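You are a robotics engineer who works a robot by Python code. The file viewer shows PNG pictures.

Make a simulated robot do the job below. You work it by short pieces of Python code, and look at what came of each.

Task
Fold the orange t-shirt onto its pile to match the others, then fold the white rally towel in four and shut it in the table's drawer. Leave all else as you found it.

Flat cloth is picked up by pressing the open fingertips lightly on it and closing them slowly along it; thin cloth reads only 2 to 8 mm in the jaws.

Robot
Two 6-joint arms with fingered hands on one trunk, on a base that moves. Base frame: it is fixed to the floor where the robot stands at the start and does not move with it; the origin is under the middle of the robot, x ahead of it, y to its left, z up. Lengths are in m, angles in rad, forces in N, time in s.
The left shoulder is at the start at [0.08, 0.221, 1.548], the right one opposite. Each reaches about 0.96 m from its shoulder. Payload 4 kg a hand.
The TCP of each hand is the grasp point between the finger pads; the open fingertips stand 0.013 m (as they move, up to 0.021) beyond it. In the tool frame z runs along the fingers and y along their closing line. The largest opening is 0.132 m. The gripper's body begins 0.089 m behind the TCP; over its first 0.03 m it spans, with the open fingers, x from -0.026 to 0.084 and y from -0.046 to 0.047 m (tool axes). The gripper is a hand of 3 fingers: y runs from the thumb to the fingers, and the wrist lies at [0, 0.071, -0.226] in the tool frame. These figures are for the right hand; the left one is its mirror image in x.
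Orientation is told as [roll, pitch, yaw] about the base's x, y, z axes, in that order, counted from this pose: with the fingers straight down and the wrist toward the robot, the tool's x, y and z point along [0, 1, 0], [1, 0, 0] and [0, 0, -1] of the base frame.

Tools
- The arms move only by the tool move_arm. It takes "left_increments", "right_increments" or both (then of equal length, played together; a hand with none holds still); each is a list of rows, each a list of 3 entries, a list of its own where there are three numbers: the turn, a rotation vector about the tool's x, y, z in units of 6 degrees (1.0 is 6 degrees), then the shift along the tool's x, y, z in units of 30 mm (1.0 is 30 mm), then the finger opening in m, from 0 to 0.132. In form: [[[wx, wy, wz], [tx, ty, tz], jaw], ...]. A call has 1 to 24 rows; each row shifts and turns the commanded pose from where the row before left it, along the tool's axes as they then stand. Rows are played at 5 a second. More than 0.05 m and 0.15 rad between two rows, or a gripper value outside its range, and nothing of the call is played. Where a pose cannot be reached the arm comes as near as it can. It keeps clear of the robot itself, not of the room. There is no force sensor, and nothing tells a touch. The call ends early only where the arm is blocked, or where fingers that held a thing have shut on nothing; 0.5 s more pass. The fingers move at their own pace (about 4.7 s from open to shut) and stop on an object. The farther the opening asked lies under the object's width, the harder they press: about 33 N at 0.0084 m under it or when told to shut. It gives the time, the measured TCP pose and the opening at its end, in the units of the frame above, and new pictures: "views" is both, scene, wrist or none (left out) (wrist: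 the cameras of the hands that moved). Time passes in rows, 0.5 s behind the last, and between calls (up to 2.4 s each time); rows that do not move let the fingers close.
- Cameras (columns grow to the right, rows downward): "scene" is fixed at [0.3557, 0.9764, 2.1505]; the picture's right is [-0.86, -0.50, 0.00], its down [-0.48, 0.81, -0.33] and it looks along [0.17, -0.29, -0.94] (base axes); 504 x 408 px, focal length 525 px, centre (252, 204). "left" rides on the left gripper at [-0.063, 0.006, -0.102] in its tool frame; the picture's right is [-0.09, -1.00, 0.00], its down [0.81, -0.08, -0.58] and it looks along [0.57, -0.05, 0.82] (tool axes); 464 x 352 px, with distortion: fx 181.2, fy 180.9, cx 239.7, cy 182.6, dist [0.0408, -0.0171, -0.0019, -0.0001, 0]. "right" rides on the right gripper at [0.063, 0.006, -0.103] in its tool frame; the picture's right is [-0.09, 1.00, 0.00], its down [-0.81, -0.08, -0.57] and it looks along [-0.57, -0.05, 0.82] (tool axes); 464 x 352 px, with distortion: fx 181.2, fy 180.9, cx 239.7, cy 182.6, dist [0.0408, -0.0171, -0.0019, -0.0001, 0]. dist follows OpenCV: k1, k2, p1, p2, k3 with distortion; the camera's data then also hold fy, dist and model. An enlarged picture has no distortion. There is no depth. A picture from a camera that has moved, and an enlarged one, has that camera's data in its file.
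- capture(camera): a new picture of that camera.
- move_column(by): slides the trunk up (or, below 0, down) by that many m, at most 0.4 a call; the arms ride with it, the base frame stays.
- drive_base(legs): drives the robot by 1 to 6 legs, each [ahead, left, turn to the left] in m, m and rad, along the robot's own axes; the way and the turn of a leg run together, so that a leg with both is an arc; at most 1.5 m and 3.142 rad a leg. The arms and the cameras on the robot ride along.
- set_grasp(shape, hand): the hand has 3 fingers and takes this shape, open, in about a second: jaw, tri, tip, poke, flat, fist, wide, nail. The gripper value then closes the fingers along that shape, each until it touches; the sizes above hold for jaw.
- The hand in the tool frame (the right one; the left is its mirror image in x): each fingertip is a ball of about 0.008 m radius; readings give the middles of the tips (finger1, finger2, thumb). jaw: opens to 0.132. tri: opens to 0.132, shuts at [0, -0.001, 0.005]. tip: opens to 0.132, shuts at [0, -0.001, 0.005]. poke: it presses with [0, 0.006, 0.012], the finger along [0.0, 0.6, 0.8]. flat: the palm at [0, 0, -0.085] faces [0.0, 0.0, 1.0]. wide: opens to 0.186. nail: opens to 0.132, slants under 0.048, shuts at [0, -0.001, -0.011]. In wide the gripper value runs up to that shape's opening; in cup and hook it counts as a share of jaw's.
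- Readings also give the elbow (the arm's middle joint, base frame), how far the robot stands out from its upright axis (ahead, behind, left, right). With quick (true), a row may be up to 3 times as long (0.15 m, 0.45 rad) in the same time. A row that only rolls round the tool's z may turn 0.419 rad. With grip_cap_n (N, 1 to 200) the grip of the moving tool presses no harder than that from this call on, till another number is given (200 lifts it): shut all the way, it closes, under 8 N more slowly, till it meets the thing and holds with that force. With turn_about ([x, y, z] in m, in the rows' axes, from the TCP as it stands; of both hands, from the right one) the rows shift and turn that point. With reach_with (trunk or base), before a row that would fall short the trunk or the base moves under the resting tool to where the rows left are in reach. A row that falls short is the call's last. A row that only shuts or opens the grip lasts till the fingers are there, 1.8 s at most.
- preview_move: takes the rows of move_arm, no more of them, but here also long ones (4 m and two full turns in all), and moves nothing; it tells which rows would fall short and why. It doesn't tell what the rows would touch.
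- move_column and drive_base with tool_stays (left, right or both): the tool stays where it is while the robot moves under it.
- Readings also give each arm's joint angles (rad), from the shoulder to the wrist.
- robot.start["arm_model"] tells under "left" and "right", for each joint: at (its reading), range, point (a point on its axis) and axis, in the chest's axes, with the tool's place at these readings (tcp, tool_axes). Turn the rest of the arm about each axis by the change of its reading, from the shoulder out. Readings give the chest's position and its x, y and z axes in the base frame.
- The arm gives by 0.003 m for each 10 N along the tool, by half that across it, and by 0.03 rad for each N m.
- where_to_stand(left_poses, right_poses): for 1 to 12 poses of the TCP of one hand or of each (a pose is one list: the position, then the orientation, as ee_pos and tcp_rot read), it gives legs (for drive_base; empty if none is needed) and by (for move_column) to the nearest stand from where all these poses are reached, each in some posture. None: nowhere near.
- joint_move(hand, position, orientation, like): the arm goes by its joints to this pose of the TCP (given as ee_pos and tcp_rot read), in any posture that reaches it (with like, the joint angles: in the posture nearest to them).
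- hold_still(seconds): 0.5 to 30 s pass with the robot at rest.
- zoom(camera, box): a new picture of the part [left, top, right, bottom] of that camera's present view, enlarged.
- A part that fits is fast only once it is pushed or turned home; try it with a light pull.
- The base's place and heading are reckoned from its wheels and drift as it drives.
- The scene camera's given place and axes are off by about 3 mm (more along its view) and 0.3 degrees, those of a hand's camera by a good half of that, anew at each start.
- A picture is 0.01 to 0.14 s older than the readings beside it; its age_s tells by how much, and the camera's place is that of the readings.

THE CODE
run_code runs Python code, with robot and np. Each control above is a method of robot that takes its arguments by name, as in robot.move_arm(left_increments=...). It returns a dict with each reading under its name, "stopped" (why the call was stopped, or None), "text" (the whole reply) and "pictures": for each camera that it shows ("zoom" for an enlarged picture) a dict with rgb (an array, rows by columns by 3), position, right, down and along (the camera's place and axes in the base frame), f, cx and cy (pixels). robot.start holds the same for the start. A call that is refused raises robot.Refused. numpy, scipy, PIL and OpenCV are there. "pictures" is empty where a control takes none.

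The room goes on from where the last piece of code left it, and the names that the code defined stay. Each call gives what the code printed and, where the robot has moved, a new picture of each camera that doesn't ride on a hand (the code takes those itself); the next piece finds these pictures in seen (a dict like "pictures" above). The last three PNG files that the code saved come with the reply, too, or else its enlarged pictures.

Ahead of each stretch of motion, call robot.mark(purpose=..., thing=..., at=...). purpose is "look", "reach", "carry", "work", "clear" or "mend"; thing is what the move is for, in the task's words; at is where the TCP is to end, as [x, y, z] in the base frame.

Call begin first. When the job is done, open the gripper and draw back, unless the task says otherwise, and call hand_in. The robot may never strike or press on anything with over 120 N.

Request:
begin()

```text
The code runs in /workdir/runs/start0.
t: 0.0
left_ee_pos: [0.7281, 0.2218, 1.0169]
left_tcp_rot: [-0.002, -0.497, 0.002]
left_width: 0.132
left_shape: jaw
left_fingertips: [[-0.0124, 0.0739, 0.0043], [0.0115, 0.0739, 0.0047], [-0.0001, -0.0745, 0.0039]]
left_joint angles: [0.0, 0.641, 0.0, 0.988, 0.0, -1.824, 0.002]
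left_elbow: [0.334, 0.221, 1.27]
right_ee_pos: [0.5656, 0.0539, 0.9788]
right_tcp_rot: [-0.002, 0.0, 0.0]
right_width: 0.132
right_shape: jaw
right_fingertips: [[0.0119, 0.0734, 0.0048], [-0.0112, 0.0734, 0.0048], [0.0003, -0.0753, 0.0044]]
right_joint angles: [-0.461, 0.759, 0.0, 0.642, 0.321, -2.021, 0.508]
right_elbow: [0.336, -0.0941, 1.302]
trunk travel left (down, up): [-0.801, 0.039]
robot x, y, heading: [0.0012, -0.002, 0.0]
stands out: [0.81, 0.29, 0.29, 0.32]
chest position: [0.0055, 0.0013, 1.5479]
chest axes: [[1.0, 0.0, -0.0035], [0.0, 1.0, -0.0008], [0.0035, 0.0008, 1.0]]
at 0 s; pictures: scene
```

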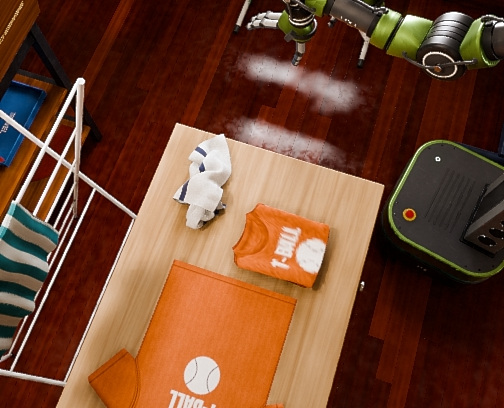

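```python
import numpy as np, cv2, json
from PIL import Image
s=robot.start
print(s.keys())
print(s['text'])
print({k:(v if k!='rgb' else v.shape) for k,v in s['pictures']['scene'].items()})
print(s['arm_model'])
Image.fromarray(s['pictures']['scene']['rgb']).resize((1512,1224),Image.LANCZOS).save('scene0.png')
for c in ['left','right']:
    r=robot.capture(camera=c)
    p=r['pictures'][c]
    print({k:(v if k!='rgb' else v.shape) for k,v in p.items()})
    Image.fromarray(p['rgb']).resize((928,704),Image.LANCZOS).save(c+'0.png')
```

```text
dict_keys(['stopped', 'text', 't', 'left_ee_pos', 'left_tcp_rot', 'left_width', 'left_shape', 'left_fingertips', 'left_joint angles', 'left_elbow', 'right_ee_pos', 'right_tcp_rot', 'right_width', 'right_shape', 'right_fingertips', 'right_joint angles', 'right_elbow', 'trunk travel left (down, up)', 'robot x, y, heading', 'stands out', 'chest position', 'chest axes', 'pictures', 'arm_model'])
t: 0.0
left_ee_pos: [0.7281, 0.2218, 1.0169]
left_tcp_rot: [-0.002, -0.497, 0.002]
left_width: 0.132
left_shape: jaw
left_fingertips: [[-0.0124, 0.0739, 0.0043], [0.0115, 0.0739, 0.0047], [-0.0001, -0.0745, 0.0039]]
left_joint angles: [0.0, 0.641, 0.0, 0.988, 0.0, -1.824, 0.002]
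left_elbow: [0.334, 0.221, 1.27]
right_ee_pos: [0.5656, 0.0539, 0.9788]
right_tcp_rot: [-0.002, 0.0, 0.0]
right_width: 0.132
right_shape: jaw
right_fingertips: [[0.0119, 0.0734, 0.0048], [-0.0112, 0.0734, 0.0048], [0.0003, -0.0753, 0.0044]]
right_joint angles: [-0.461, 0.759, 0.0, 0.642, 0.321, -2.021, 0.508]
right_elbow: [0.336, -0.0941, 1.302]
trunk travel left (down, up): [-0.801, 0.039]
robot x, y, heading: [0.0012, -0.002, 0.0]
stands out: [0.81, 0.29, 0.29, 0.32]
chest position: [0.0055, 0.0013, 1.5479]
chest axes: [[1.0, 0.0, -0.0035], [0.0, 1.0, -0.0008], [0.0035, 0.0008, 1.0]]
{'position': array([0.3557, 0.9764, 2.1505]), 'right': array([-0.8632, -0.5049,  0.    ]), 'down': array([-0.4761,  0.814 , -0.3328]), 'along': array([ 0.168 , -0.2872, -0.943 ]), 'f': 525.1, 'cx': 252.0, 'cy': 204.0, 'age_s': 0.042, 'rgb': (408, 504, 3)}
{'left': {'at': [0.00017, 0.64001, 0.0, 0.98768, 0.00035, -1.82457, 0.00157], 'range': [[-1.8675, 1.8675], [-1.15192, 2.16421], [0.0, 0.0], [0.03491, 2.56563], [-2.86234, 2.86234], [-2.00713, 2.00713], [-3.00197, 3.00197]], 'point': [[0.0742, 0.2195, 0.1042], [0.0745, 0.2196, 0.0006], [0.142, 0.2197, -0.0894], [0.3299, 0.2198, -0.2766], [0.4415, 0.2199, -0.3079], [0.6736, 0.2199, -0.2938], [0.6602, 0.2199, -0.3625]], 'axis': [[-0.0035, -0.0008, 1.0], [0.0002, -1.0, -0.0008], [0.0, 0.0, 0.0], [0.0002, -1.0, -0.0008], [-0.9982, -0.0001, -0.0606], [0.0002, -1.0, -0.0005], [0.192, -0.0004, 0.9814]], 'slides': [False, False, False, False, False, False, False], 'tcp': [0.7209, 0.2202, -0.5254], 'tool_axes': [[-0.0016, 1.0, 0.0008], [0.8752, 0.0011, 0.4838], [0.4838, 0.0015, -0.8752]]}, 'right': {'at': [-0.46077, 0.75887, 0.0, 0.64176, 0.32149, -2.02057, 0.50876], 'range': [[-1.8675, 1.8675], [-1.15192, 2.16421], [0.0, 0.0], [0.03491, 2.56563],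 [-2.86234, 2.86234], [-2.00713, 2.00713], [-3.00197, 3.00197]], 'point': [[0.0742, -0.2222, 0.1038], [0.0745, -0.2221, 0.0002], [0.1442, -0.1876, -0.0811], [0.3312, -0.0949, -0.2447], [0.4223, -0.0498, -0.3003], [0.6277, 0.0522, -0.3389], [0.5831, 0.0522, -0.3928]], 'axis': [[0.0035, 0.0008, -1.0], [0.4446, -0.8957, 0.0008], [0.0, 0.0, 0.0], [0.4446, -0.8957, 0.0008], [0.8834, 0.4383, -0.1658], [0.375, -0.8734, -0.3107], [-0.6372, 0.0006, -0.7707]], 'slides': [False, False, False, False, False, False, False], 'tcp': [0.5587, 0.0523, -0.565], 'tool_axes': [[0.0004, 1.0, 0.0005], [1.0, -0.0004, 0.0073], [0.0073, 0.0005, -1.0]]}}
{'position': array([0.6846, 0.1587, 1.1102]), 'right': array([-0.8746, -0.0948, -0.4756]), 'down': array([-0.3431,  0.8141,  0.4685]), 'along': array([ 0.3428,  0.5729, -0.7445]), 'f': 181.2, 'cx': 239.7, 'cy': 182.6, 'fy': 180.9, 'dist': array([ 0.0408, -0.0171, -0.0019, -0.0001,  0.    ]), 'model': 'radial', 'age_s': 0.036, 'rgb': (352, 464, 3)}
{'position': array([0.5716, 0.1171, 1.082 ]), 'right': array([ 9.958e-01, -9.250e-02,  4.000e-04]), 'down': array([-0.0758, -0.814 ,  0.576 ]), 'along': array([-0.053 , -0.5736, -0.8174]), 'f': 181.2, 'cx': 239.7, 'cy': 182.6, 'fy': 180.9, 'dist': array([ 0.0408, -0.0171, -0.0019, -0.0001,  0.    ]), 'model': 'radial', 'age_s': 0.03, 'rgb': (352, 464, 3)}
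at 0 s; pictures: scene0.png, left0.png, right0.png
```

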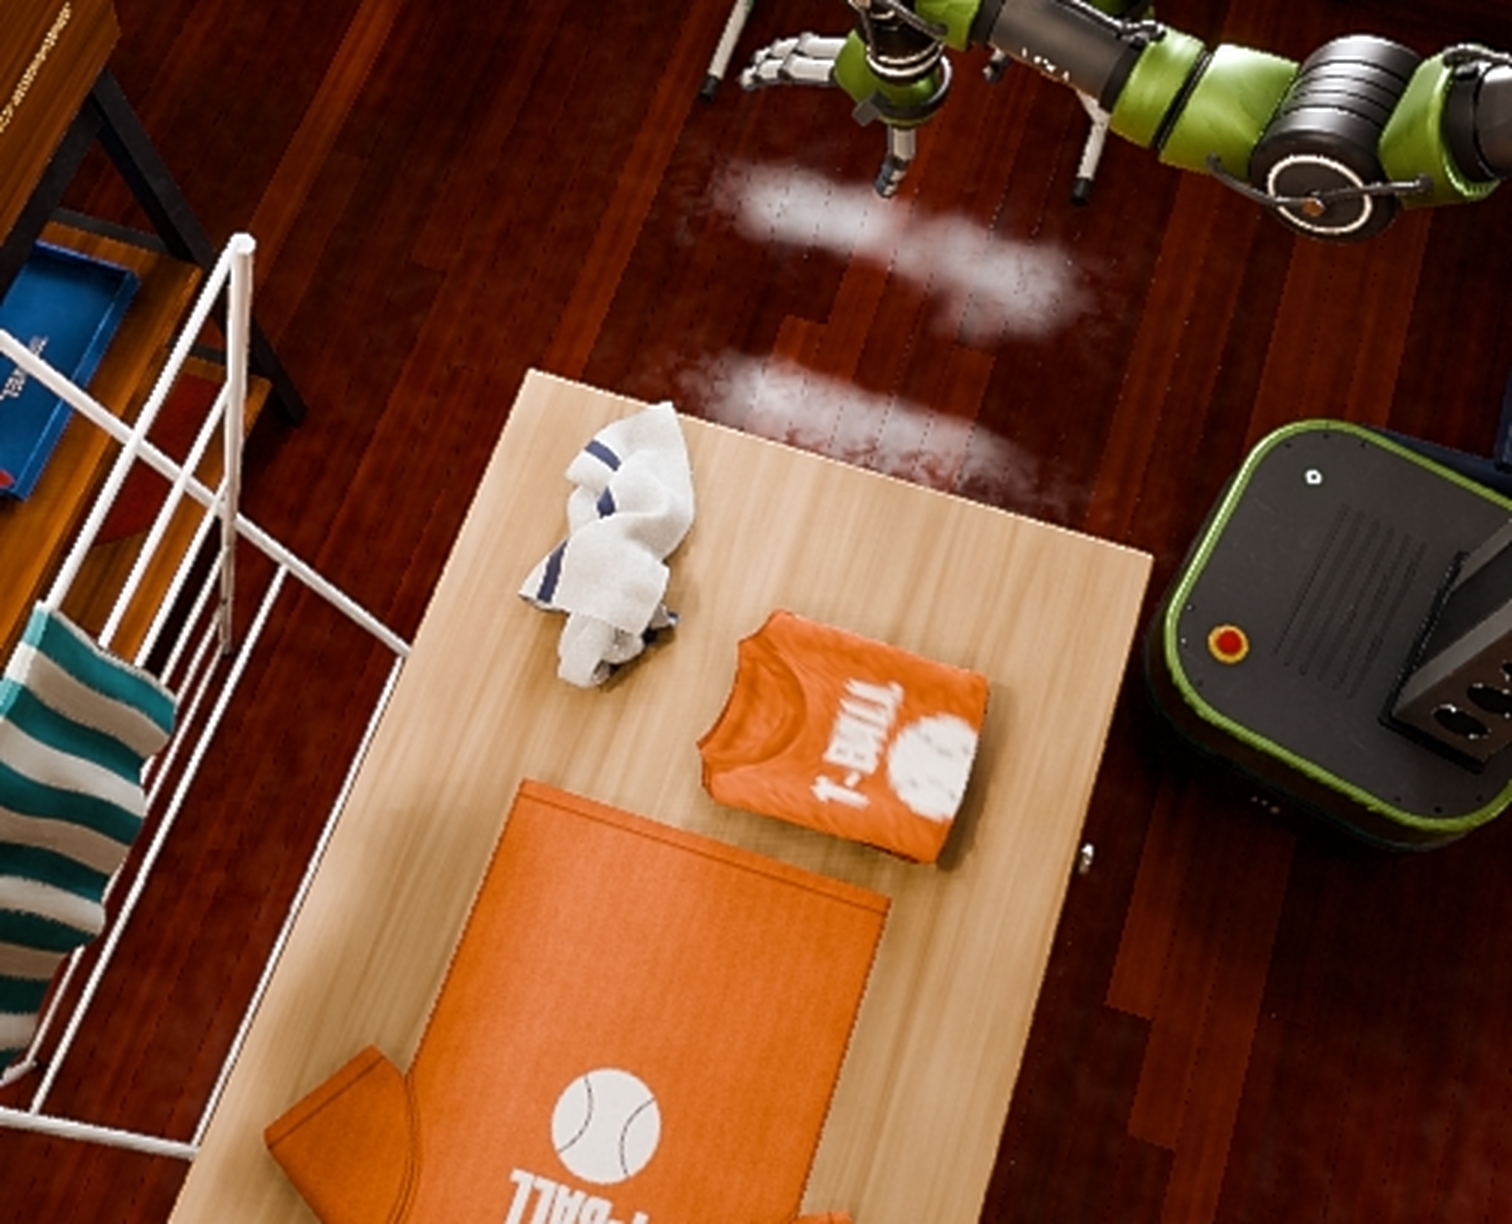

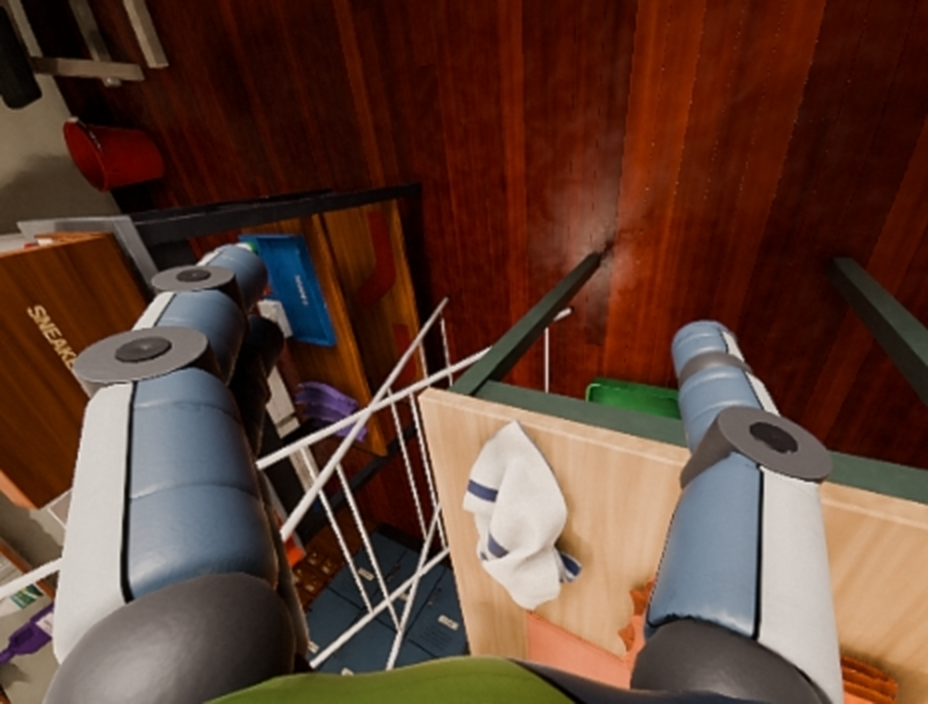

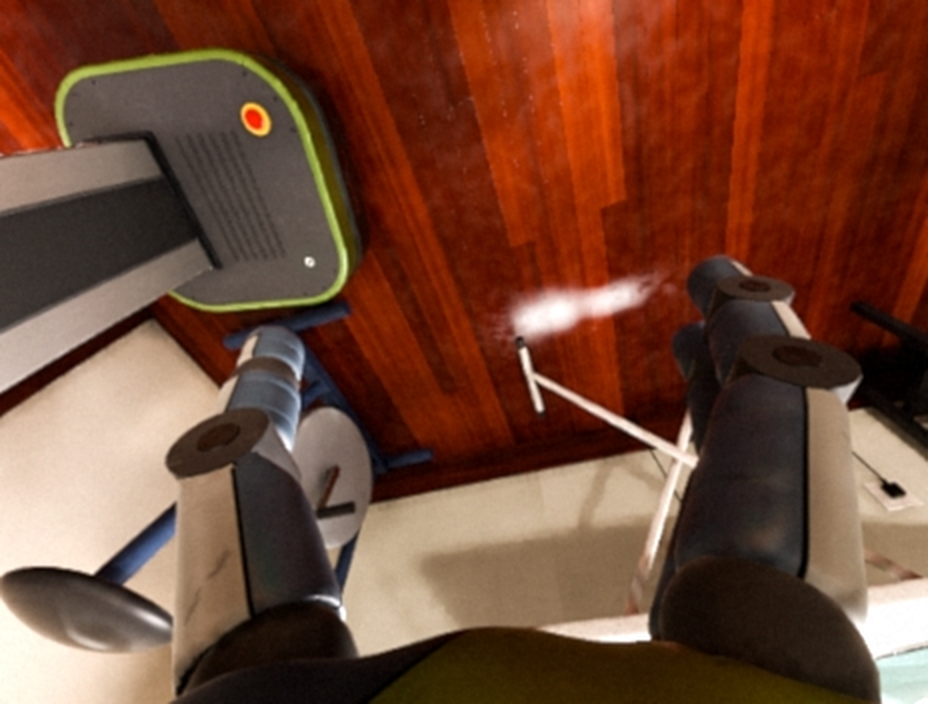

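```python
from scipy.spatial.transform import Rotation as Rot
def ray(p,u,v):
    if 'dist' in p and p.get('dist') is not None and np.any(np.array(p['dist'])!=0):
        K=np.array([[p['f'],0,p['cx']],[0,p.get('fy',p['f']),p['cy']],[0,0,1.]])
        xy=cv2.undistortPointsIter(np.array([[[u,v]]],float),K,np.array(p['dist'],float),None,None,(cv2.TERM_CRITERIA_COUNT|cv2.TERM_CRITERIA_EPS,100,1e-9))[0,0]
    else:
        xy=np.array([(u-p['cx'])/p['f'],(v-p['cy'])/p.get('fy',p['f'])])
    d=np.array(p['along'])+xy[0]*np.array(p['right'])+xy[1]*np.array(p['down'])
    return np.array(p['position'],float),d/np.linalg.norm(d)
def onz(p,u,v,z):
    o,d=ray(p,u,v); return o+d*(z-o[2])/d[2]
def tri(*obs):
    A=np.zeros((3,3));b=np.zeros(3);rs=[]
    for p,u,v in obs:
        o,d=ray(p,u,v);M=np.eye(3)-np.outer(d,d);A+=M;b+=M@o;rs.append((o,M))
    X=np.linalg.solve(A,b)
    return X,[float(np.linalg.norm(M@(X-o))) for o,M in rs]
def proj(p,X):
    X=np.asarray(X,float);D=X-np.array(p['position'])
    z=D@np.array(p['along']);x=D@np.array(p['right'])/z;y=D@np.array(p['down'])/z
    if 'dist' in p and p.get('dist') is not None:
        k1,k2,p1,p2,k3=p['dist'];r2=x*x+y*y;c=1+k1*r2+k2*r2*r2+k3*r2**3
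        bad=r2>3.2
        x,y=x*c+2*p1*x*y+p2*(r2+2*x*x),y*c+p1*(r2+2*y*y)+2*p2*x*y
        x=np.where(bad,1e3,x)
    x=np.where(z<=0,1e3,x)
    return np.stack([p['f']*x+p['cx'],p.get('fy',p['f'])*y+p['cy']],-1)
S0=s['pictures']['scene']
L0=robot.capture(camera='left')['pictures']['left']
R0=robot.capture(camera='right')['pictures']['right']
print(tri((S0,531/3,368/3),(L0,421/2,392/2)))
print(tri((S0,668/3,402/3),(L0,515/2,421/2)))
print(tri((S0,524/3,780/3),(L0,527/2,612/2)))
z=robot.zoom(camera='scene',box=[220,190,340,300]);Image.fromarray(z['pictures']['zoom']['rgb']).save('z1.png')
print({k:(v if k!='rgb' else v.shape) for k,v in z['pictures']['zoom'].items()})
z=robot.zoom(camera='scene',box=[150,120,260,240]);Image.fromarray(z['pictures']['zoom']['rgb']).save('z2.png')
z=robot.zoom(camera='left',box=[190,170,464,352]);Image.fromarray(z['pictures']['zoom']['rgb']).save('z3.png')
```

```text
(array([0.90228211, 0.46461952, 0.81182138]), [0.0014986258126116658, 0.0014986258126116585])
(array([0.76732328, 0.43385331, 0.82353779]), [0.0013142871219969919, 0.0013142871219968453])
(array([0.68502904, 0.80553417, 0.82487014]), [0.001669542761472574, 0.0016695427614725436])
{'position': array([0.3557, 0.9764, 2.1505]), 'right': array([-0.8632, -0.5049,  0.    ]), 'down': array([-0.4761,  0.814 , -0.3328]), 'along': array([ 0.168 , -0.2872, -0.943 ]), 'f': 1947.5, 'cx': 148.1, 'cy': 51.9, 'age_s': 0.042, 'rgb': (408, 504, 3)}
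at 0 s; pictures: z1.png, z2.png, z3.png
```

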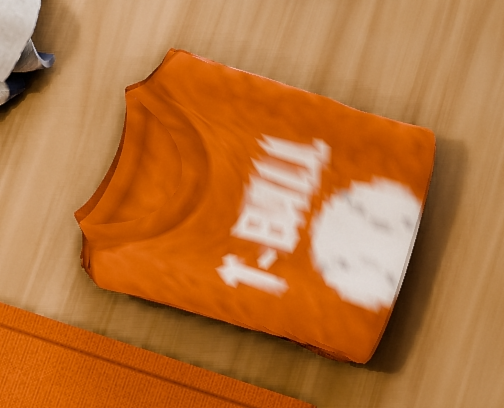

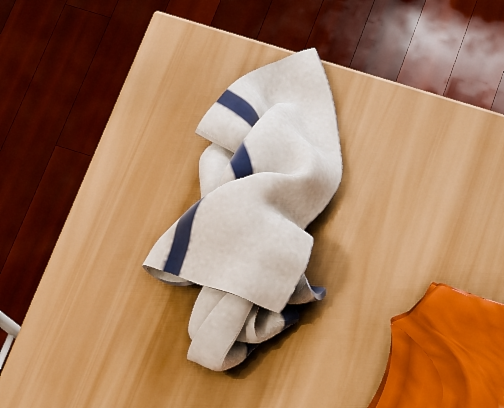

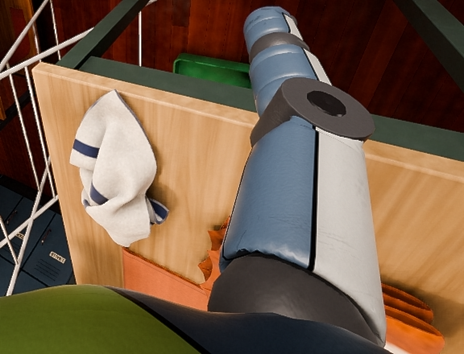

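```python
from PIL import ImageDraw
def zm(cam,box):
    return robot.zoom(camera=cam,box=[int(b) for b in box])['pictures']['zoom']
def ortho(ps,x0,x1,y0,y1,z,res=0.001,grid=0.05,fn=None):
    # picture: up=+x, left=+y
    W=int(round((y1-y0)/res));H=int(round((x1-x0)/res))
    yy,xx=np.meshgrid(y1-(np.arange(W)+.5)*res,x1-(np.arange(H)+.5)*res)
    P=np.stack([xx,yy,np.full_like(xx,z)],-1)
    out=np.zeros((H,W,3),np.uint8)
    for p in ps:
        uv=proj(p,P).astype(np.float32)-0.5*0
        h,w=p['rgb'].shape[:2]
        m=(uv[...,0]>=0.5)&(uv[...,0]<=w-1)&(uv[...,1]>=0.5)&(uv[...,1]<=h-1)
        im=cv2.remap(p['rgb'],uv[...,0]-.5,uv[...,1]-.5,cv2.INTER_CUBIC)
        out[m]=im[m]
    I=Image.fromarray(out);d=ImageDraw.Draw(I,'RGBA')
    if grid:
        for x in np.arange(np.ceil(x0/grid)*grid,x1,grid):
            r=(x1-x)/res;d.line([(0,r),(W,r)],fill=(0,255,255,70));d.text((2,r),'%.2f'%x,fill=(0,255,255,255))
        for y in np.arange(np.ceil(y0/grid)*grid,y1,grid):
            c=(y1-y)/res;d.line([(c,0),(c,H)],fill=(0,255,255,70));d.text((c+2,2),'%.2f'%y,fill=(0,255,255,255))
    if fn:I.save(fn)
    return out
def scene_tiles(boxes=None):
    if boxes is None:
        boxes=[[a,b,a+168,b+136] for b in (100,190,272) for a in (50,150,250)]
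    return [zm('scene',b) for b in boxes]
T0=scene_tiles()
ortho([S0]+T0,0.1,1.1,0.3,1.5,0.818,fn='o.png');
a=zm('scene',[160,110,220,160]);b=zm('left',[195,180,255,226]);
Image.fromarray(np.vstack([a['rgb'][:,:464],b['rgb']])).save('c.png')
print(a['rgb'].shape,b['rgb'].shape)
```

```text
(408, 504, 3) (354, 464, 3)
at 0 s; pictures: o.png, c.png
```

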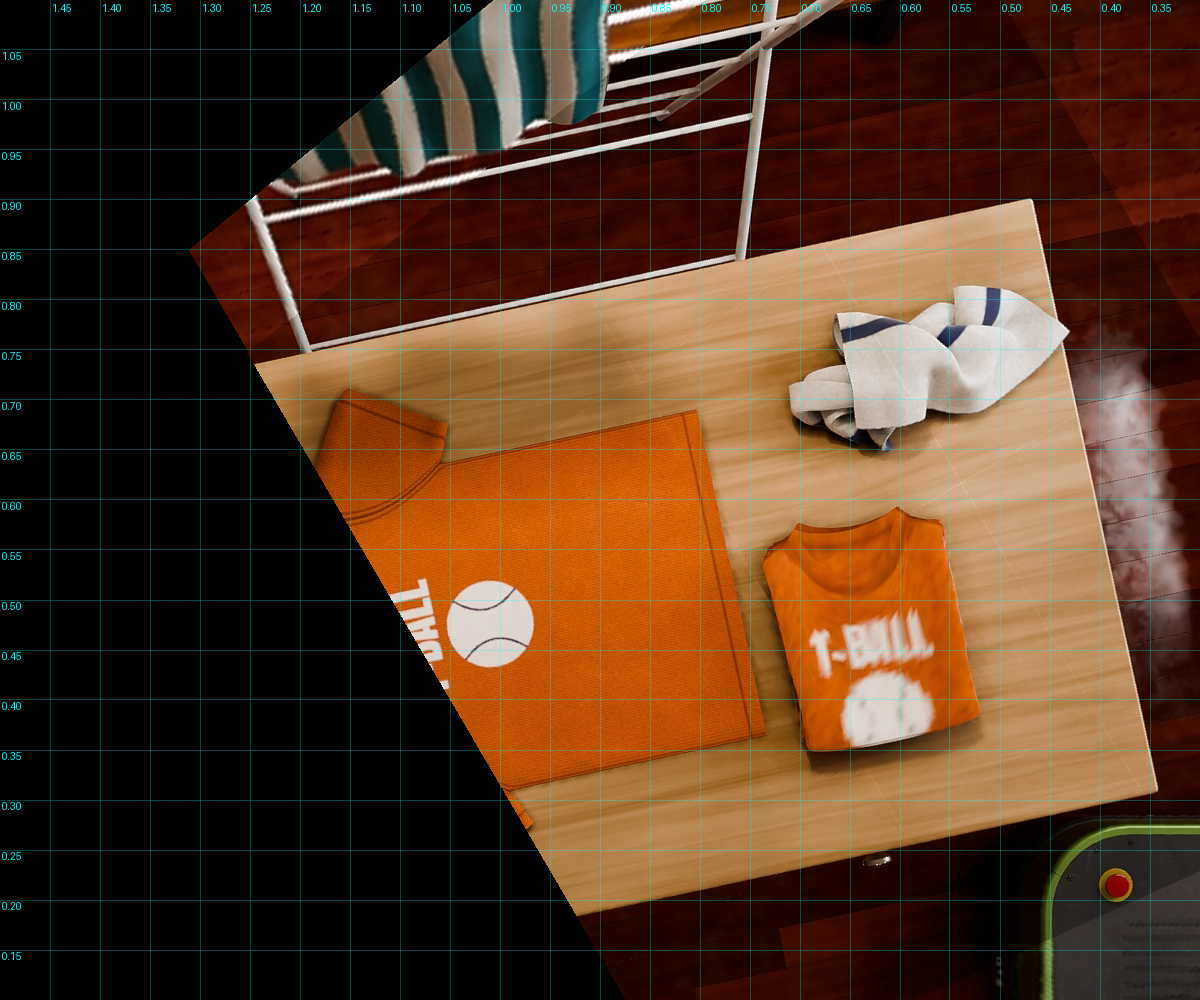

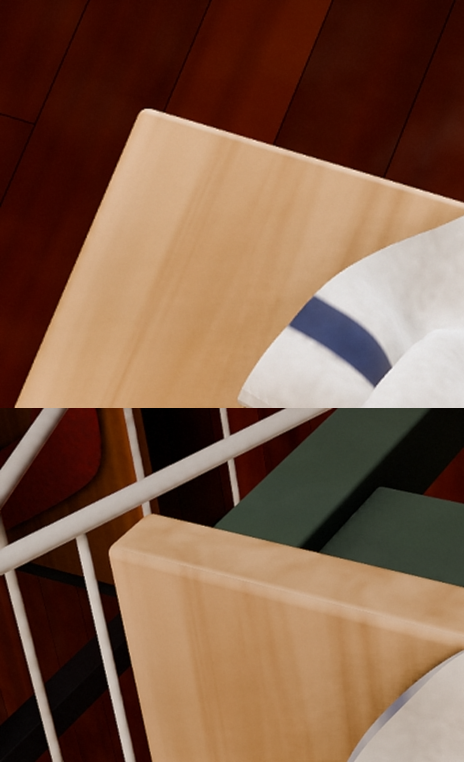

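```python
o1=ortho([R0,S0],-1.2,1.4,-1.0,1.8,0.0,res=0.003,grid=0.2,fn='floor.png')
# table corner, refined
print(tri((a,146,110),(b,112,556-408)))
print(tri((a,146,112),(b,111,553-408)))
k=zm('scene',[335,262,390,306]);Image.fromarray(k['rgb']).save('k.png')
k2=zm('left',[380,290,464,352]);Image.fromarray(k2['rgb']).resize((928,704)).save('k2.png')
```

```text
(array([0.89896381, 0.46920137, 0.81912396]), [0.0004624029568775642, 0.0004624029568775725])
(array([0.89959755, 0.46920581, 0.81793302]), [8.122174776218243e-05, 8.122174776214279e-05])
at 0 s; pictures: floor.png, k.png, k2.png
```

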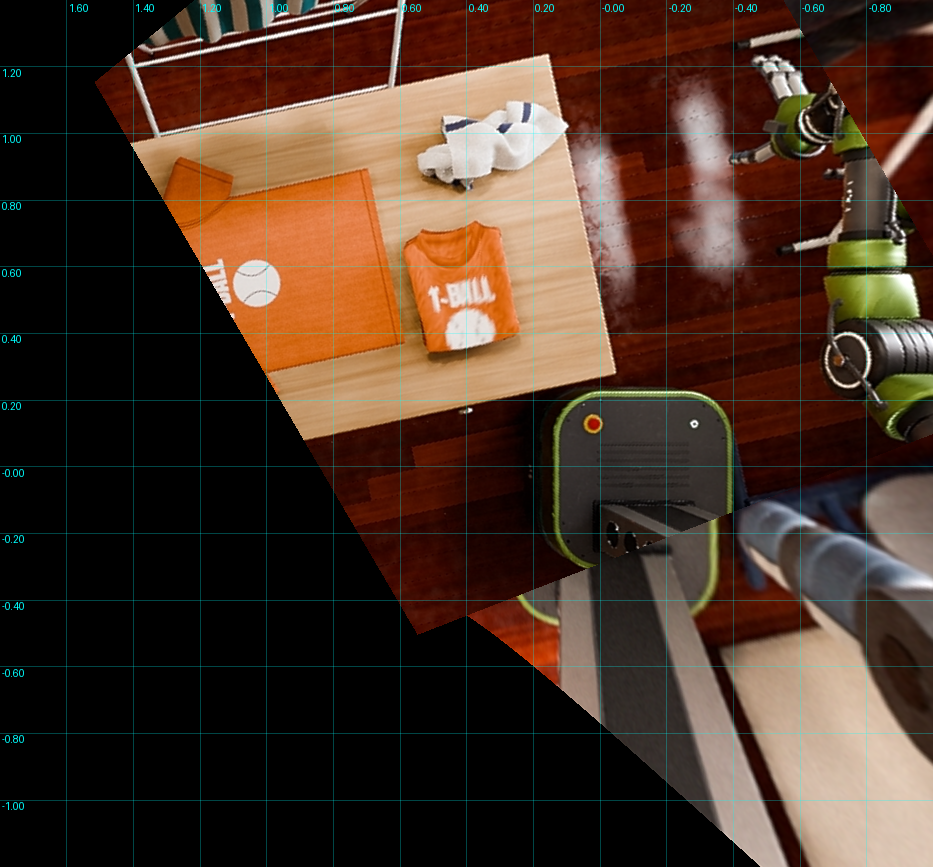

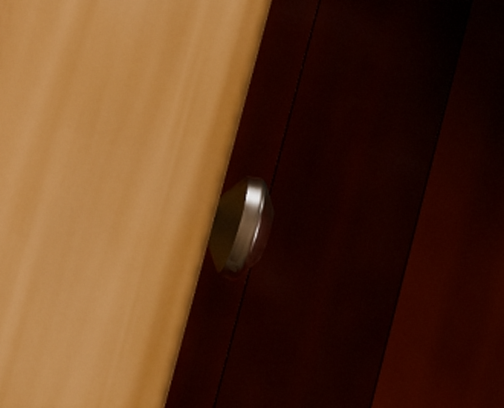

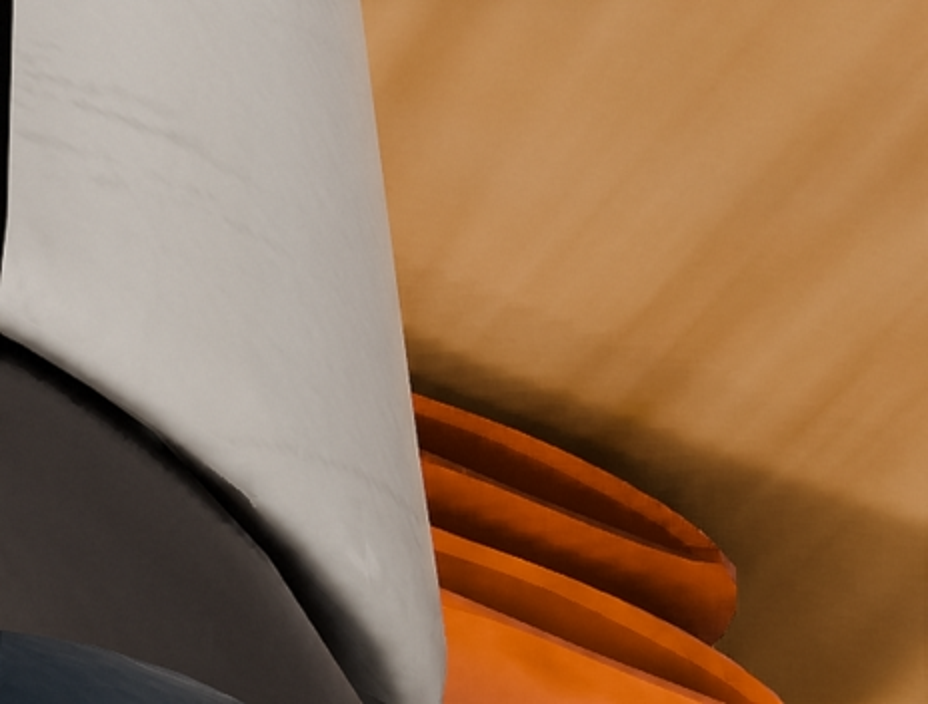

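```python
from scipy.optimize import least_squares
AM=s['arm_model']
ZT=0.818
C0=np.array([0.308,0.343,0]);TH=np.arctan2(0.469-0.343,0.8995-0.308)
print(TH)
RT=Rot.from_euler('z',TH).as_matrix()
def t2b(p):return C0+RT@np.asarray(p,float)
def b2t(p):return RT.T@(np.asarray(p,float)-C0)
Rref=np.array([[0,1,0],[1,0,0],[0,0,-1.]]).T
def rpy2R(r):return Rot.from_euler('xyz',r).as_matrix()@Rref
def R2rpy(R):return Rot.from_matrix(R@Rref.T).as_euler('xyz')
def fk(h,q,pts=False):
    m=AM[h];R=np.eye(3);t=np.zeros(3);P=[]
    for i in range(7):
        p=np.array(m['point'][i]);P.append(R@p+t)
        if i==2:continue
        ax=np.array(m['axis'][i]);ax/=np.linalg.norm(ax)
        Ri=Rot.from_rotvec(ax*(q[i]-m['at'][i])).as_matrix()
        t=R@(p-Ri@p)+t;R=R@Ri
    out=(R@np.array(m['tcp'])+t,R@np.array(m['tool_axes']).T)
    return out+(P,) if pts else out
IDX=[0,1,3,4,5,6]
def ik(h,p,R,q0):
    rg=np.array(AM[h]['range'])[IDX]
    def f(x):
        q=np.zeros(7);q[IDX]=x;pp,RR=fk(h,q)
        return np.r_[pp-p,0.2*Rot.from_matrix(RR@R.T).as_rotvec()]
    x0=np.clip(np.array(q0)[IDX],rg[:,0]+1e-4,rg[:,1]-1e-4)
    r=least_squares(f,x0,bounds=(rg[:,0],rg[:,1]),xtol=1e-5,ftol=1e-6,max_nfev=40)
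    q=np.zeros(7);q[IDX]=r.x
    return q,np.linalg.norm(r.fun),min((r.x-rg[:,0]).min(),(rg[:,1]-r.x).min())
# check
print(rpy2R(s['left_tcp_rot']).T, np.array(AM['left']['tool_axes']))
# reach table: TCP ahead of chest x, lateral y, chest height hz, orientation
q0=AM['right']['at']
for hz in (1.45,1.35,1.25):
  for ori in ([0,0,0],[0,-0.4,0],[0,0.3,0],[0,0,-1.57],[0,0,1.57]):
    row=[]
    for x in (0.35,0.45,0.55,0.65,0.75,0.8):
        ss=''
        for z in (0.83,1.05):
            q,e,mg=ik('right',np.array([x,-0.22,z-hz]),rpy2R(ori),q0)
            ss+=('%.2f'%mg if e<1e-3 else ' -- ')+'/'
        row.append(ss)
    print(hz,ori,row)
```

```text
0.2098807226610749
[[-0.00104642  0.99999791 -0.00175803]
 [ 0.87901513  0.00175803  0.47679064]
 [ 0.47679273 -0.00104642 -0.87901513]] [[-1.600e-03  1.000e+00  8.000e-04]
 [ 8.752e-01  1.100e-03  4.838e-01]
 [ 4.838e-01  1.500e-03 -8.752e-01]]
1.45 [0, 0, 0] [' -- / -- /', ' -- / -- /', ' -- / -- /', ' -- / -- /', ' -- / -- /', ' -- / -- /']
1.45 [0, -0.4, 0] ['0.08/ -- /', '0.05/ -- /', '0.10/ -- /', '0.25/ -- /', ' -- / -- /', ' -- /0.18/']
1.45 [0, 0.3, 0] [' -- / -- /', ' -- / -- /', ' -- / -- /', ' -- / -- /', ' -- / -- /', ' -- / -- /']
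1.45 [0, 0, -1.57] ['0.24/ -- /', '0.28/ -- /', '0.36/ -- /', '0.54/0.04/', ' -- /0.29/', ' -- / -- /']
1.45 [0, 0, 1.57] ['0.24/ -- /', '0.27/ -- /', '0.35/ -- /', '0.54/0.04/', ' -- /0.29/', ' -- / -- /']
1.35 [0, 0, 0] [' -- / -- /', ' -- / -- /', ' -- / -- /', ' -- / -- /', ' -- / -- /', ' -- / -- /']
1.35 [0, -0.4, 0] [' -- / -- /', ' -- / -- /', ' -- / -- /', ' -- / -- /', '0.28/ -- /', ' -- / -- /']
1.35 [0, 0.3, 0] [' -- / -- /', ' -- / -- /', ' -- / -- /', ' -- / -- /', ' -- / -- /', ' -- / -- /']
1.35 [0, 0, -1.57] ['0.02/ -- /', '0.06/ -- /', '0.14/ -- /', '0.28/ -- /', ' -- /0.11/', ' -- / -- /']
1.35 [0, 0, 1.57] ['0.01/ -- /', '0.05/ -- /', '0.13/ -- /', ' -- / -- /', ' -- /0.11/', ' -- / -- /']
1.25 [0, 0, 0] [' -- / -- /', ' -- / -- /', ' -- / -- /', ' -- / -- /', ' -- / -- /', ' -- / -- /']
1.25 [0, -0.4, 0] [' -- / -- /', ' -- / -- /', ' -- / -- /', ' -- / -- /', ' -- / -- /', ' -- / -- /']
1.25 [0, 0.3, 0] [' -- / -- /', ' -- / -- /', ' -- / -- /', ' -- / -- /', ' -- / -- /', ' -- / -- /']
1.25 [0, 0, -1.57] [' -- / -- /', ' -- / -- /', ' -- / -- /', '0.08/ -- /', '0.34/ -- /', ' -- / -- /']
1.25 [0, 0, 1.57] [' -- / -- /', ' -- / -- /', ' -- / -- /', '0.07/ -- /', '0.34/ -- /', ' -- / -- /']
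at 0 s; pictures: none, as the robot has not moved
```

```python
def Rz(a):return Rot.from_euler('z',a).as_matrix()
def Ry(a):return Rot.from_euler('y',a).as_matrix()
def Rx(a):return Rot.from_euler('x',a).as_matrix()
D=np.pi/180
def ikm(h,p,R,seeds=None):
    best=None
    yaw=np.arctan2(R[1,1],R[0,1])
    out=[]
    for j7 in (-2.5,0,2.5):
        q0=np.array([0,0.7,0,0.8,0,-1.3,j7])
        q,e,mg=ik(h,p,R,q0)
        if e<1e-3 and not any(np.allclose(q,o[0],atol=0.05) for o in out):out.append((q,mg))
    return out
np.set_printoptions(precision=3,suppress=True,linewidth=160)
for hz in (1.45,1.35):
  for yaw in (-150,-160,-170):
    for x,z,t in ((0.70,0.83,0),(0.53,1.03,0),(0.74,0.84,20),(0.55,0.83,0),(0.72,1.03,0),(0.51,0.84,-25)):
        o=ikm('right',np.array([x,-0.2,z-hz]),Ry(t*D)@Rz(yaw*D)@Rref)
        print(hz,yaw,x,z,t,[(q,round(m,2)) for q,m in o])
```

```text
1.45 -150 0.7 0.83 0 [(array([ 0.024,  0.57 ,  0.   ,  0.813,  0.473, -0.823,  2.369]), np.float64(0.63))]
1.45 -150 0.53 1.03 0 [(array([ 0.034,  0.151,  0.   ,  2.044,  0.346, -1.579,  2.698]), np.float64(0.3))]
1.45 -150 0.74 0.84 20 []
1.45 -150 0.55 0.83 0 [(array([ 0.033,  0.086,  0.   ,  1.521,  0.407, -1.03 ,  2.478]), np.float64(0.52))]
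1.45 -150 0.72 1.03 0 [(array([ 0.023,  0.625,  0.   ,  1.306,  0.351, -1.328,  2.617]), np.float64(0.38))]
1.45 -150 0.51 0.84 -25 [(array([ 0.048, -0.249,  0.   ,  1.755,  0.722, -0.577,  2.064]), np.float64(0.81))]
1.45 -160 0.7 0.83 0 [(array([ 0.004,  0.546,  0.   ,  0.853,  0.327, -0.763,  2.626]), np.float64(0.38))]
1.45 -160 0.53 1.03 0 [(array([ 0.006,  0.138,  0.   ,  2.061,  0.225, -1.537,  2.857]), np.float64(0.15))]
1.45 -160 0.74 0.84 20 []
1.45 -160 0.55 0.83 0 [(array([ 0.006,  0.071,  0.   ,  1.539,  0.275, -0.965,  2.705]), np.float64(0.3))]
1.45 -160 0.72 1.03 0 [(array([ 0.004,  0.61 ,  0.   ,  1.333,  0.233, -1.287,  2.8  ]), np.float64(0.2))]
1.45 -160 0.51 0.84 -25 [(array([ 0.009, -0.261,  0.   ,  1.759,  0.541, -0.457,  2.371]), np.float64(0.63))]
1.45 -170 0.7 0.83 0 [(array([-0.017,  0.533,  0.   ,  0.875,  0.152, -0.725,  2.906]), np.float64(0.1))]
1.45 -170 0.53 1.03 0 []
1.45 -170 0.74 0.84 20 []
1.45 -170 0.55 0.83 0 [(array([-0.024,  0.063,  0.   ,  1.549,  0.121, -0.926,  2.952]), np.float64(0.05))]
1.45 -170 0.72 1.03 0 [(array([-0.017,  0.601,  0.   ,  1.348,  0.106, -1.263,  2.988]), np.float64(0.01))]
1.45 -170 0.51 0.84 -25 [(array([-0.034, -0.267,  0.   ,  1.761,  0.221, -0.377,  2.816]), np.float64(0.19))]
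1.35 -150 0.7 0.83 0 [(array([ 0.024,  0.521,  0.   ,  1.19 ,  0.38 , -1.122,  2.533]), np.float64(0.47))]
1.35 -150 0.53 1.03 0 [(array([ 0.034,  0.323,  0.   ,  2.161,  0.361, -1.851,  2.8  ]), np.float64(0.16))]
1.35 -150 0.74 0.84 20 []
1.35 -150 0.55 0.83 0 [(array([ 0.033,  0.105,  0.   ,  1.79 ,  0.36 , -1.297,  2.595]), np.float64(0.41))]
1.35 -150 0.72 1.03 0 [(array([ 0.023,  0.729,  0.   ,  1.428,  0.34 , -1.541,  2.695]), np.float64(0.31))]
1.35 -150 0.51 0.84 -25 [(array([ 0.048, -0.255,  0.   ,  2.053,  0.518, -0.815,  2.327]), np.float64(0.51))]
1.35 -160 0.7 0.83 0 [(array([ 0.004,  0.504,  0.   ,  1.217,  0.255, -1.071,  2.742]), np.float64(0.26))]
1.35 -160 0.53 1.03 0 [(array([ 0.005,  0.312,  0.   ,  2.179,  0.232, -1.821,  2.923]), np.float64(0.08))]
1.35 -160 0.74 0.84 20 []
1.35 -160 0.55 0.83 0 [(array([ 0.006,  0.091,  0.   ,  1.807,  0.237, -1.244,  2.787]), np.float64(0.21))]
1.35 -160 0.72 1.03 0 [(array([ 0.004,  0.716,  0.   ,  1.453,  0.224, -1.508,  2.852]), np.float64(0.15))]
1.35 -160 0.51 0.84 -25 [(array([ 0.008, -0.27 ,  0.   ,  2.059,  0.351, -0.72 ,  2.596]), np.float64(0.41))]
1.35 -170 0.7 0.83 0 [(array([-0.017,  0.494,  0.   ,  1.233,  0.116, -1.041,  2.961]), np.float64(0.04))]
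1.35 -170 0.53 1.03 0 []
1.35 -170 0.74 0.84 20 []
1.35 -170 0.55 0.83 0 [(array([-0.024,  0.083,  0.   ,  1.817,  0.103, -1.212,  2.989]), np.float64(0.01))]
1.35 -170 0.72 1.03 0 []
1.35 -170 0.51 0.84 -25 [(array([-0.035, -0.278,  0.   ,  2.061,  0.131, -0.663,  2.918]), np.float64(0.08))]
at 0 s; pictures: none, as the robot has not moved
```

```python
for uv in [(845/2,260/2),(835/2,262/2),(595/2,254/2),(590/2,380/2),(680/2,392/2)]:
    print(b2t(onz(L0,*uv,0.0)))
print(b2t([0,0,0]))
for uv in [(155/2,320/2),(0,412/2)]:
    print('wall',b2t(onz(R0,*uv,0.08)))
for uv in [(524,780),(890,900),(409,1076),(372,1046),(265,1139),(800,1216),(850,1216)]:
    print(uv,b2t(onz(S0,uv[0]/3,uv[1]/3,ZT+0.004)))
```

```text
[0.033 0.016 0.   ]
[0.048 0.021 0.   ]
[0.574 0.012 0.   ]
[0.562 0.445 0.   ]
[0.288 0.43  0.   ]
[-0.373 -0.271  0.   ]
wall [-0.894 -0.496  0.08 ]
wall [-1.733 -0.633  0.08 ]
(524, 780) [0.467 0.373 0.822]
(890, 900) [0.138 0.373 0.822]
(409, 1076) [0.468 0.631 0.822]
(372, 1046) [0.505 0.619 0.822]
(265, 1139) [0.558 0.712 0.822]
(800, 1216) [0.134 0.633 0.822]
(850, 1216) [0.097 0.62  0.822]
at 0 s; pictures: none, as the robot has not moved
```

```python
ST={'r':s}
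def upd(r):
    if 'left_ee_pos' in r: ST['r']=r
    return r
def pose(h):
    r=ST['r'];return b2t(r[h+'_ee_pos']),RT.T@rpy2R(r[h+'_tcp_rot'])
def basepose():
    x,y,th=ST['r']['robot x, y, heading'];p=b2t([x,y,0]);return p[0],p[1],th-TH
def leg_to(a,b,th=0.0):
    a0,b0,t0=basepose();dt=th-t0
    d=Rz(-(t0+dt/2))@np.array([a-a0,b-b0,0])
    k=1.0 if abs(dt)<1e-6 else (dt/2)/np.sin(dt/2)
    return [float(d[0]*k),float(d[1]*k),float(dt)]
def show():
    r=ST['r']
    for h in ('left','right'):
        p,R=pose(h);print(h,p,R2rpy(R)/D,'w',r[h+'_width'],'q',np.array(r[h+'_joint angles']))
    print('base',np.array(basepose()),'chest z',r['chest position'][2],'t',r['t'],'stopped',r['stopped'])
def tcam(p):
    q=dict(p);q['position']=b2t(p['position'])
    for k in ('right','down','along'):q[k]=RT.T@np.array(p[k])
    return q
def cap(c):return tcam(robot.capture(camera=c)['pictures'][c])
def zt(c,box):return tcam(zm(c,box))
def save(p,fn,k=2):
    im=p['rgb'] if isinstance(p,dict) else p
    Image.fromarray(im).resize((int(im.shape[1]*k),int(im.shape[0]*k)),Image.LANCZOS).save(fn)
def mark(purpose,thing,p):robot.mark(purpose=purpose,thing=thing,at=[float(v) for v in t2b(p)])
lg=leg_to(-0.28,0.59);print(lg)
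mark('reach','orange t-shirt',[0.385,0.39,0.83])
r=upd(robot.drive_base(legs=[lg]));print(r['text']);show()
L1=cap('left');R1=cap('right');save(L1,'l.png');save(R1,'r.png')
```

```text
[0.0009911610227306034, 0.8699862507490755, 0.2098807226610749]
t: 4.9
left_ee_pos: [0.59, 1.2375, 1.0166]
left_tcp_rot: [-0.004, -0.497, 0.208]
left_width: 0.132
left_shape: jaw
left_fingertips: [[-0.0124, 0.0739, 0.0043], [0.0115, 0.0739, 0.0047], [-0.0001, -0.0745, 0.0039]]
left_joint angles: [-0.002, 0.641, 0.0, 0.986, 0.002, -1.826, 0.003]
left_elbow: [0.205, 1.156, 1.27]
right_ee_pos: [0.465, 1.0403, 0.9783]
right_tcp_rot: [-0.004, 0.002, 0.204]
right_width: 0.132
right_shape: jaw
right_fingertips: [[0.0119, 0.0734, 0.0048], [-0.0112, 0.0734, 0.0048], [0.0003, -0.0753, 0.0044]]
right_joint angles: [-0.459, 0.761, 0.0, 0.637, 0.321, -2.019, 0.506]
right_elbow: [0.271, 0.848, 1.303]
trunk travel left (down, up): [-0.801, 0.039]
robot x, y, heading: [-0.0735, 0.8719, 0.202]
stands out: [0.81, 0.29, 0.3, 0.31]
chest position: [-0.0732, 0.8767, 1.5479]
chest axes: [[0.9792, 0.2029, -0.0035], [-0.2029, 0.9792, -0.0025], [0.003, 0.0032, 1.0]]
left [0.462 0.816 1.017] [ -0.229 -28.476  -0.108] w 0.132 q [-0.002  0.641  0.     0.986  0.002 -1.826  0.003]
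right [0.299 0.649 0.978] [-0.229  0.115 -0.337] w 0.132 q [-0.459  0.761  0.     0.637  0.321 -2.019  0.506]
base [-0.263  0.597 -0.008] chest z 1.5479 t 4.9 stopped None
at 5 s; pictures: scene, l.png, r.png
```

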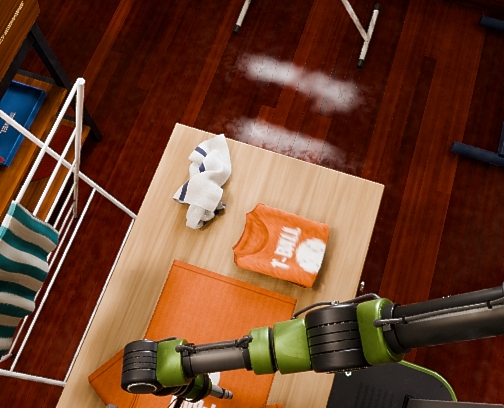

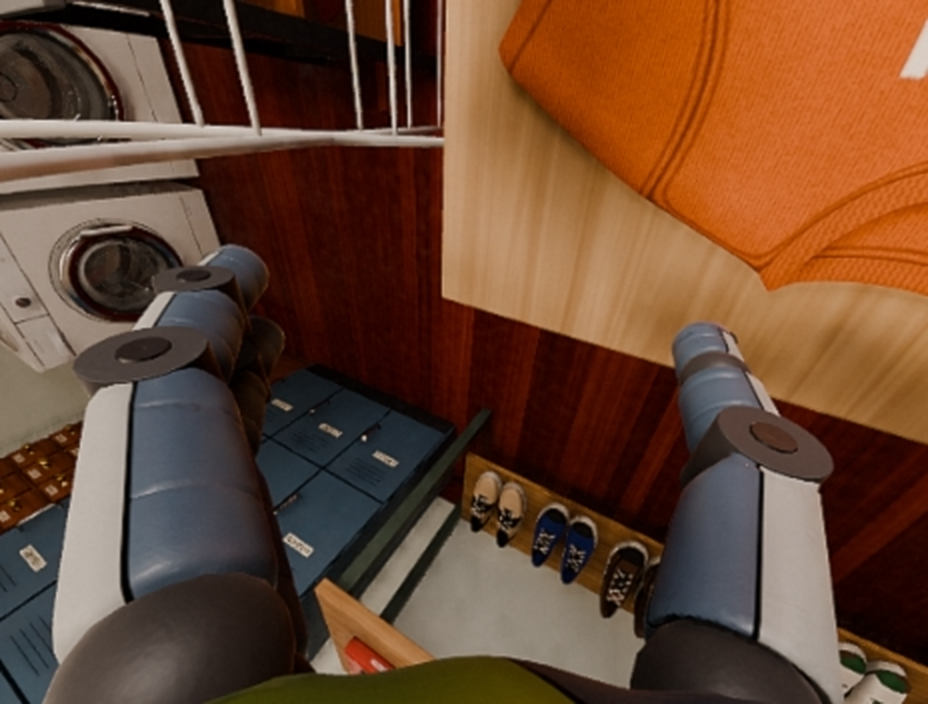

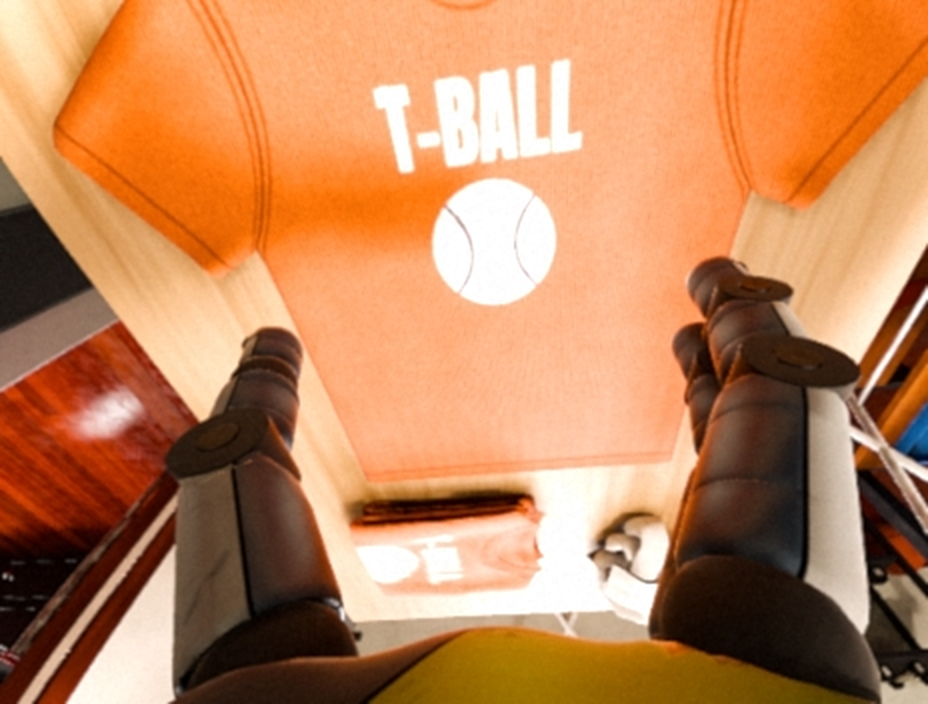

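```python
S0t=tcam(S0);T0t=[tcam(p) for p in T0]
o0=ortho([S0t]+T0t,-0.05,0.65,-0.05,1.0,ZT+0.003,fn='o0.png')
Rt=[zt('right',[x,y,x+160,y+121]) for y in (0,110,200) for x in (0,150,300)]
Lt=[zt('left',[x,y,x+160,y+121]) for y in (0,110) for x in (170,300)]
o1=ortho([R1]+Rt,-0.05,0.65,-0.05,1.0,ZT+0.003,fn='o1.png')
o2=ortho([L1]+Lt,-0.05,0.65,-0.05,1.0,ZT+0.003,fn='o2.png')
pz=zt('right',[165,225,285,316])
```

```text
at 5 s; pictures: o0.png, o1.png, o2.png
```

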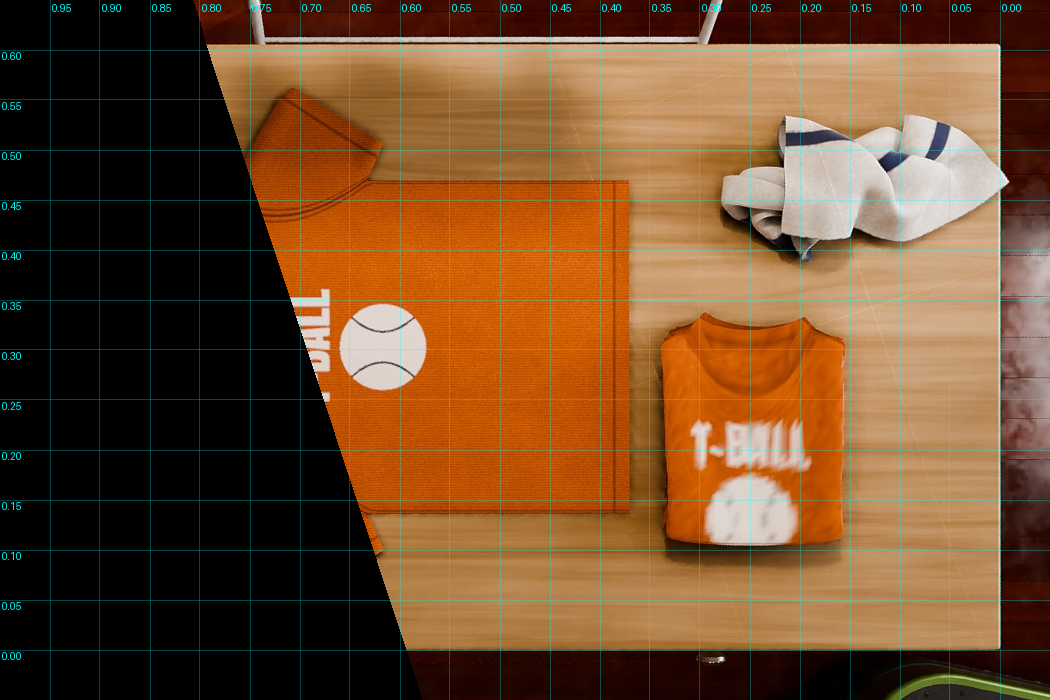

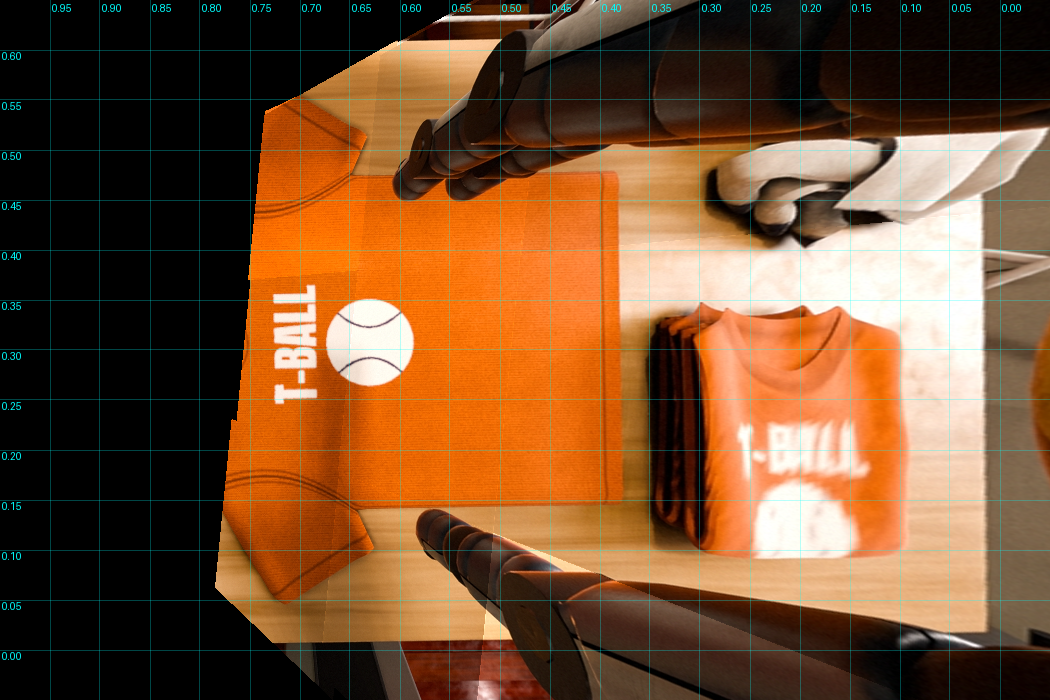

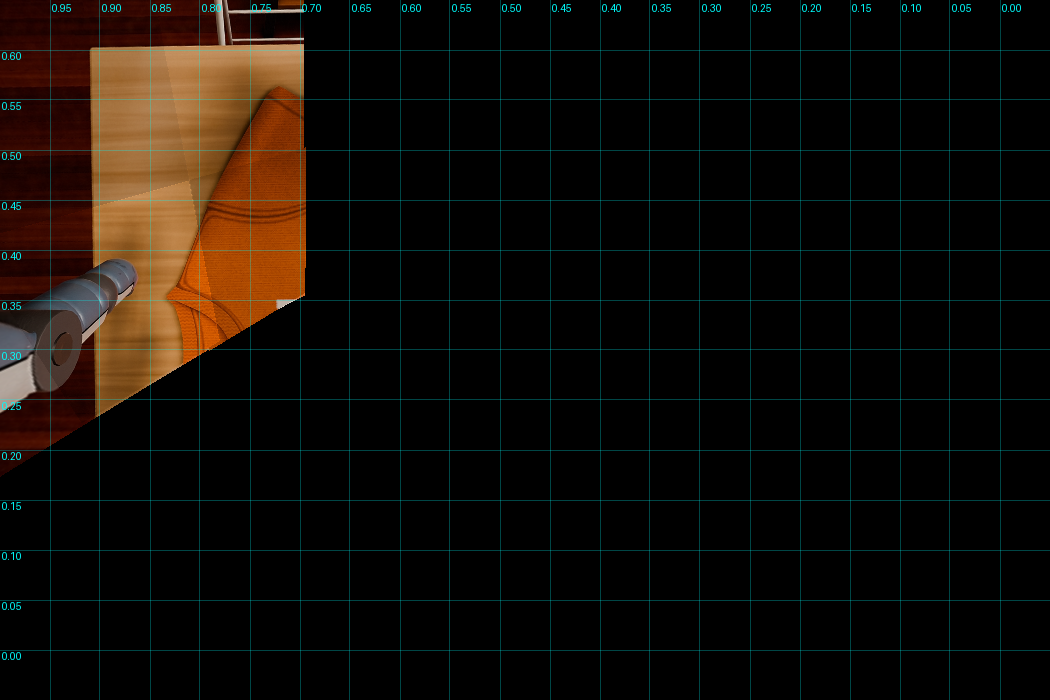

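```python
save(pz,'pz.png',2.5)
save(zt('left',[340,80,440,156]),'a.png',2)
save(zt('right',[20,50,150,149]),'b.png',2)
```

```text
at 5 s; pictures: pz.png, a.png, b.png
```

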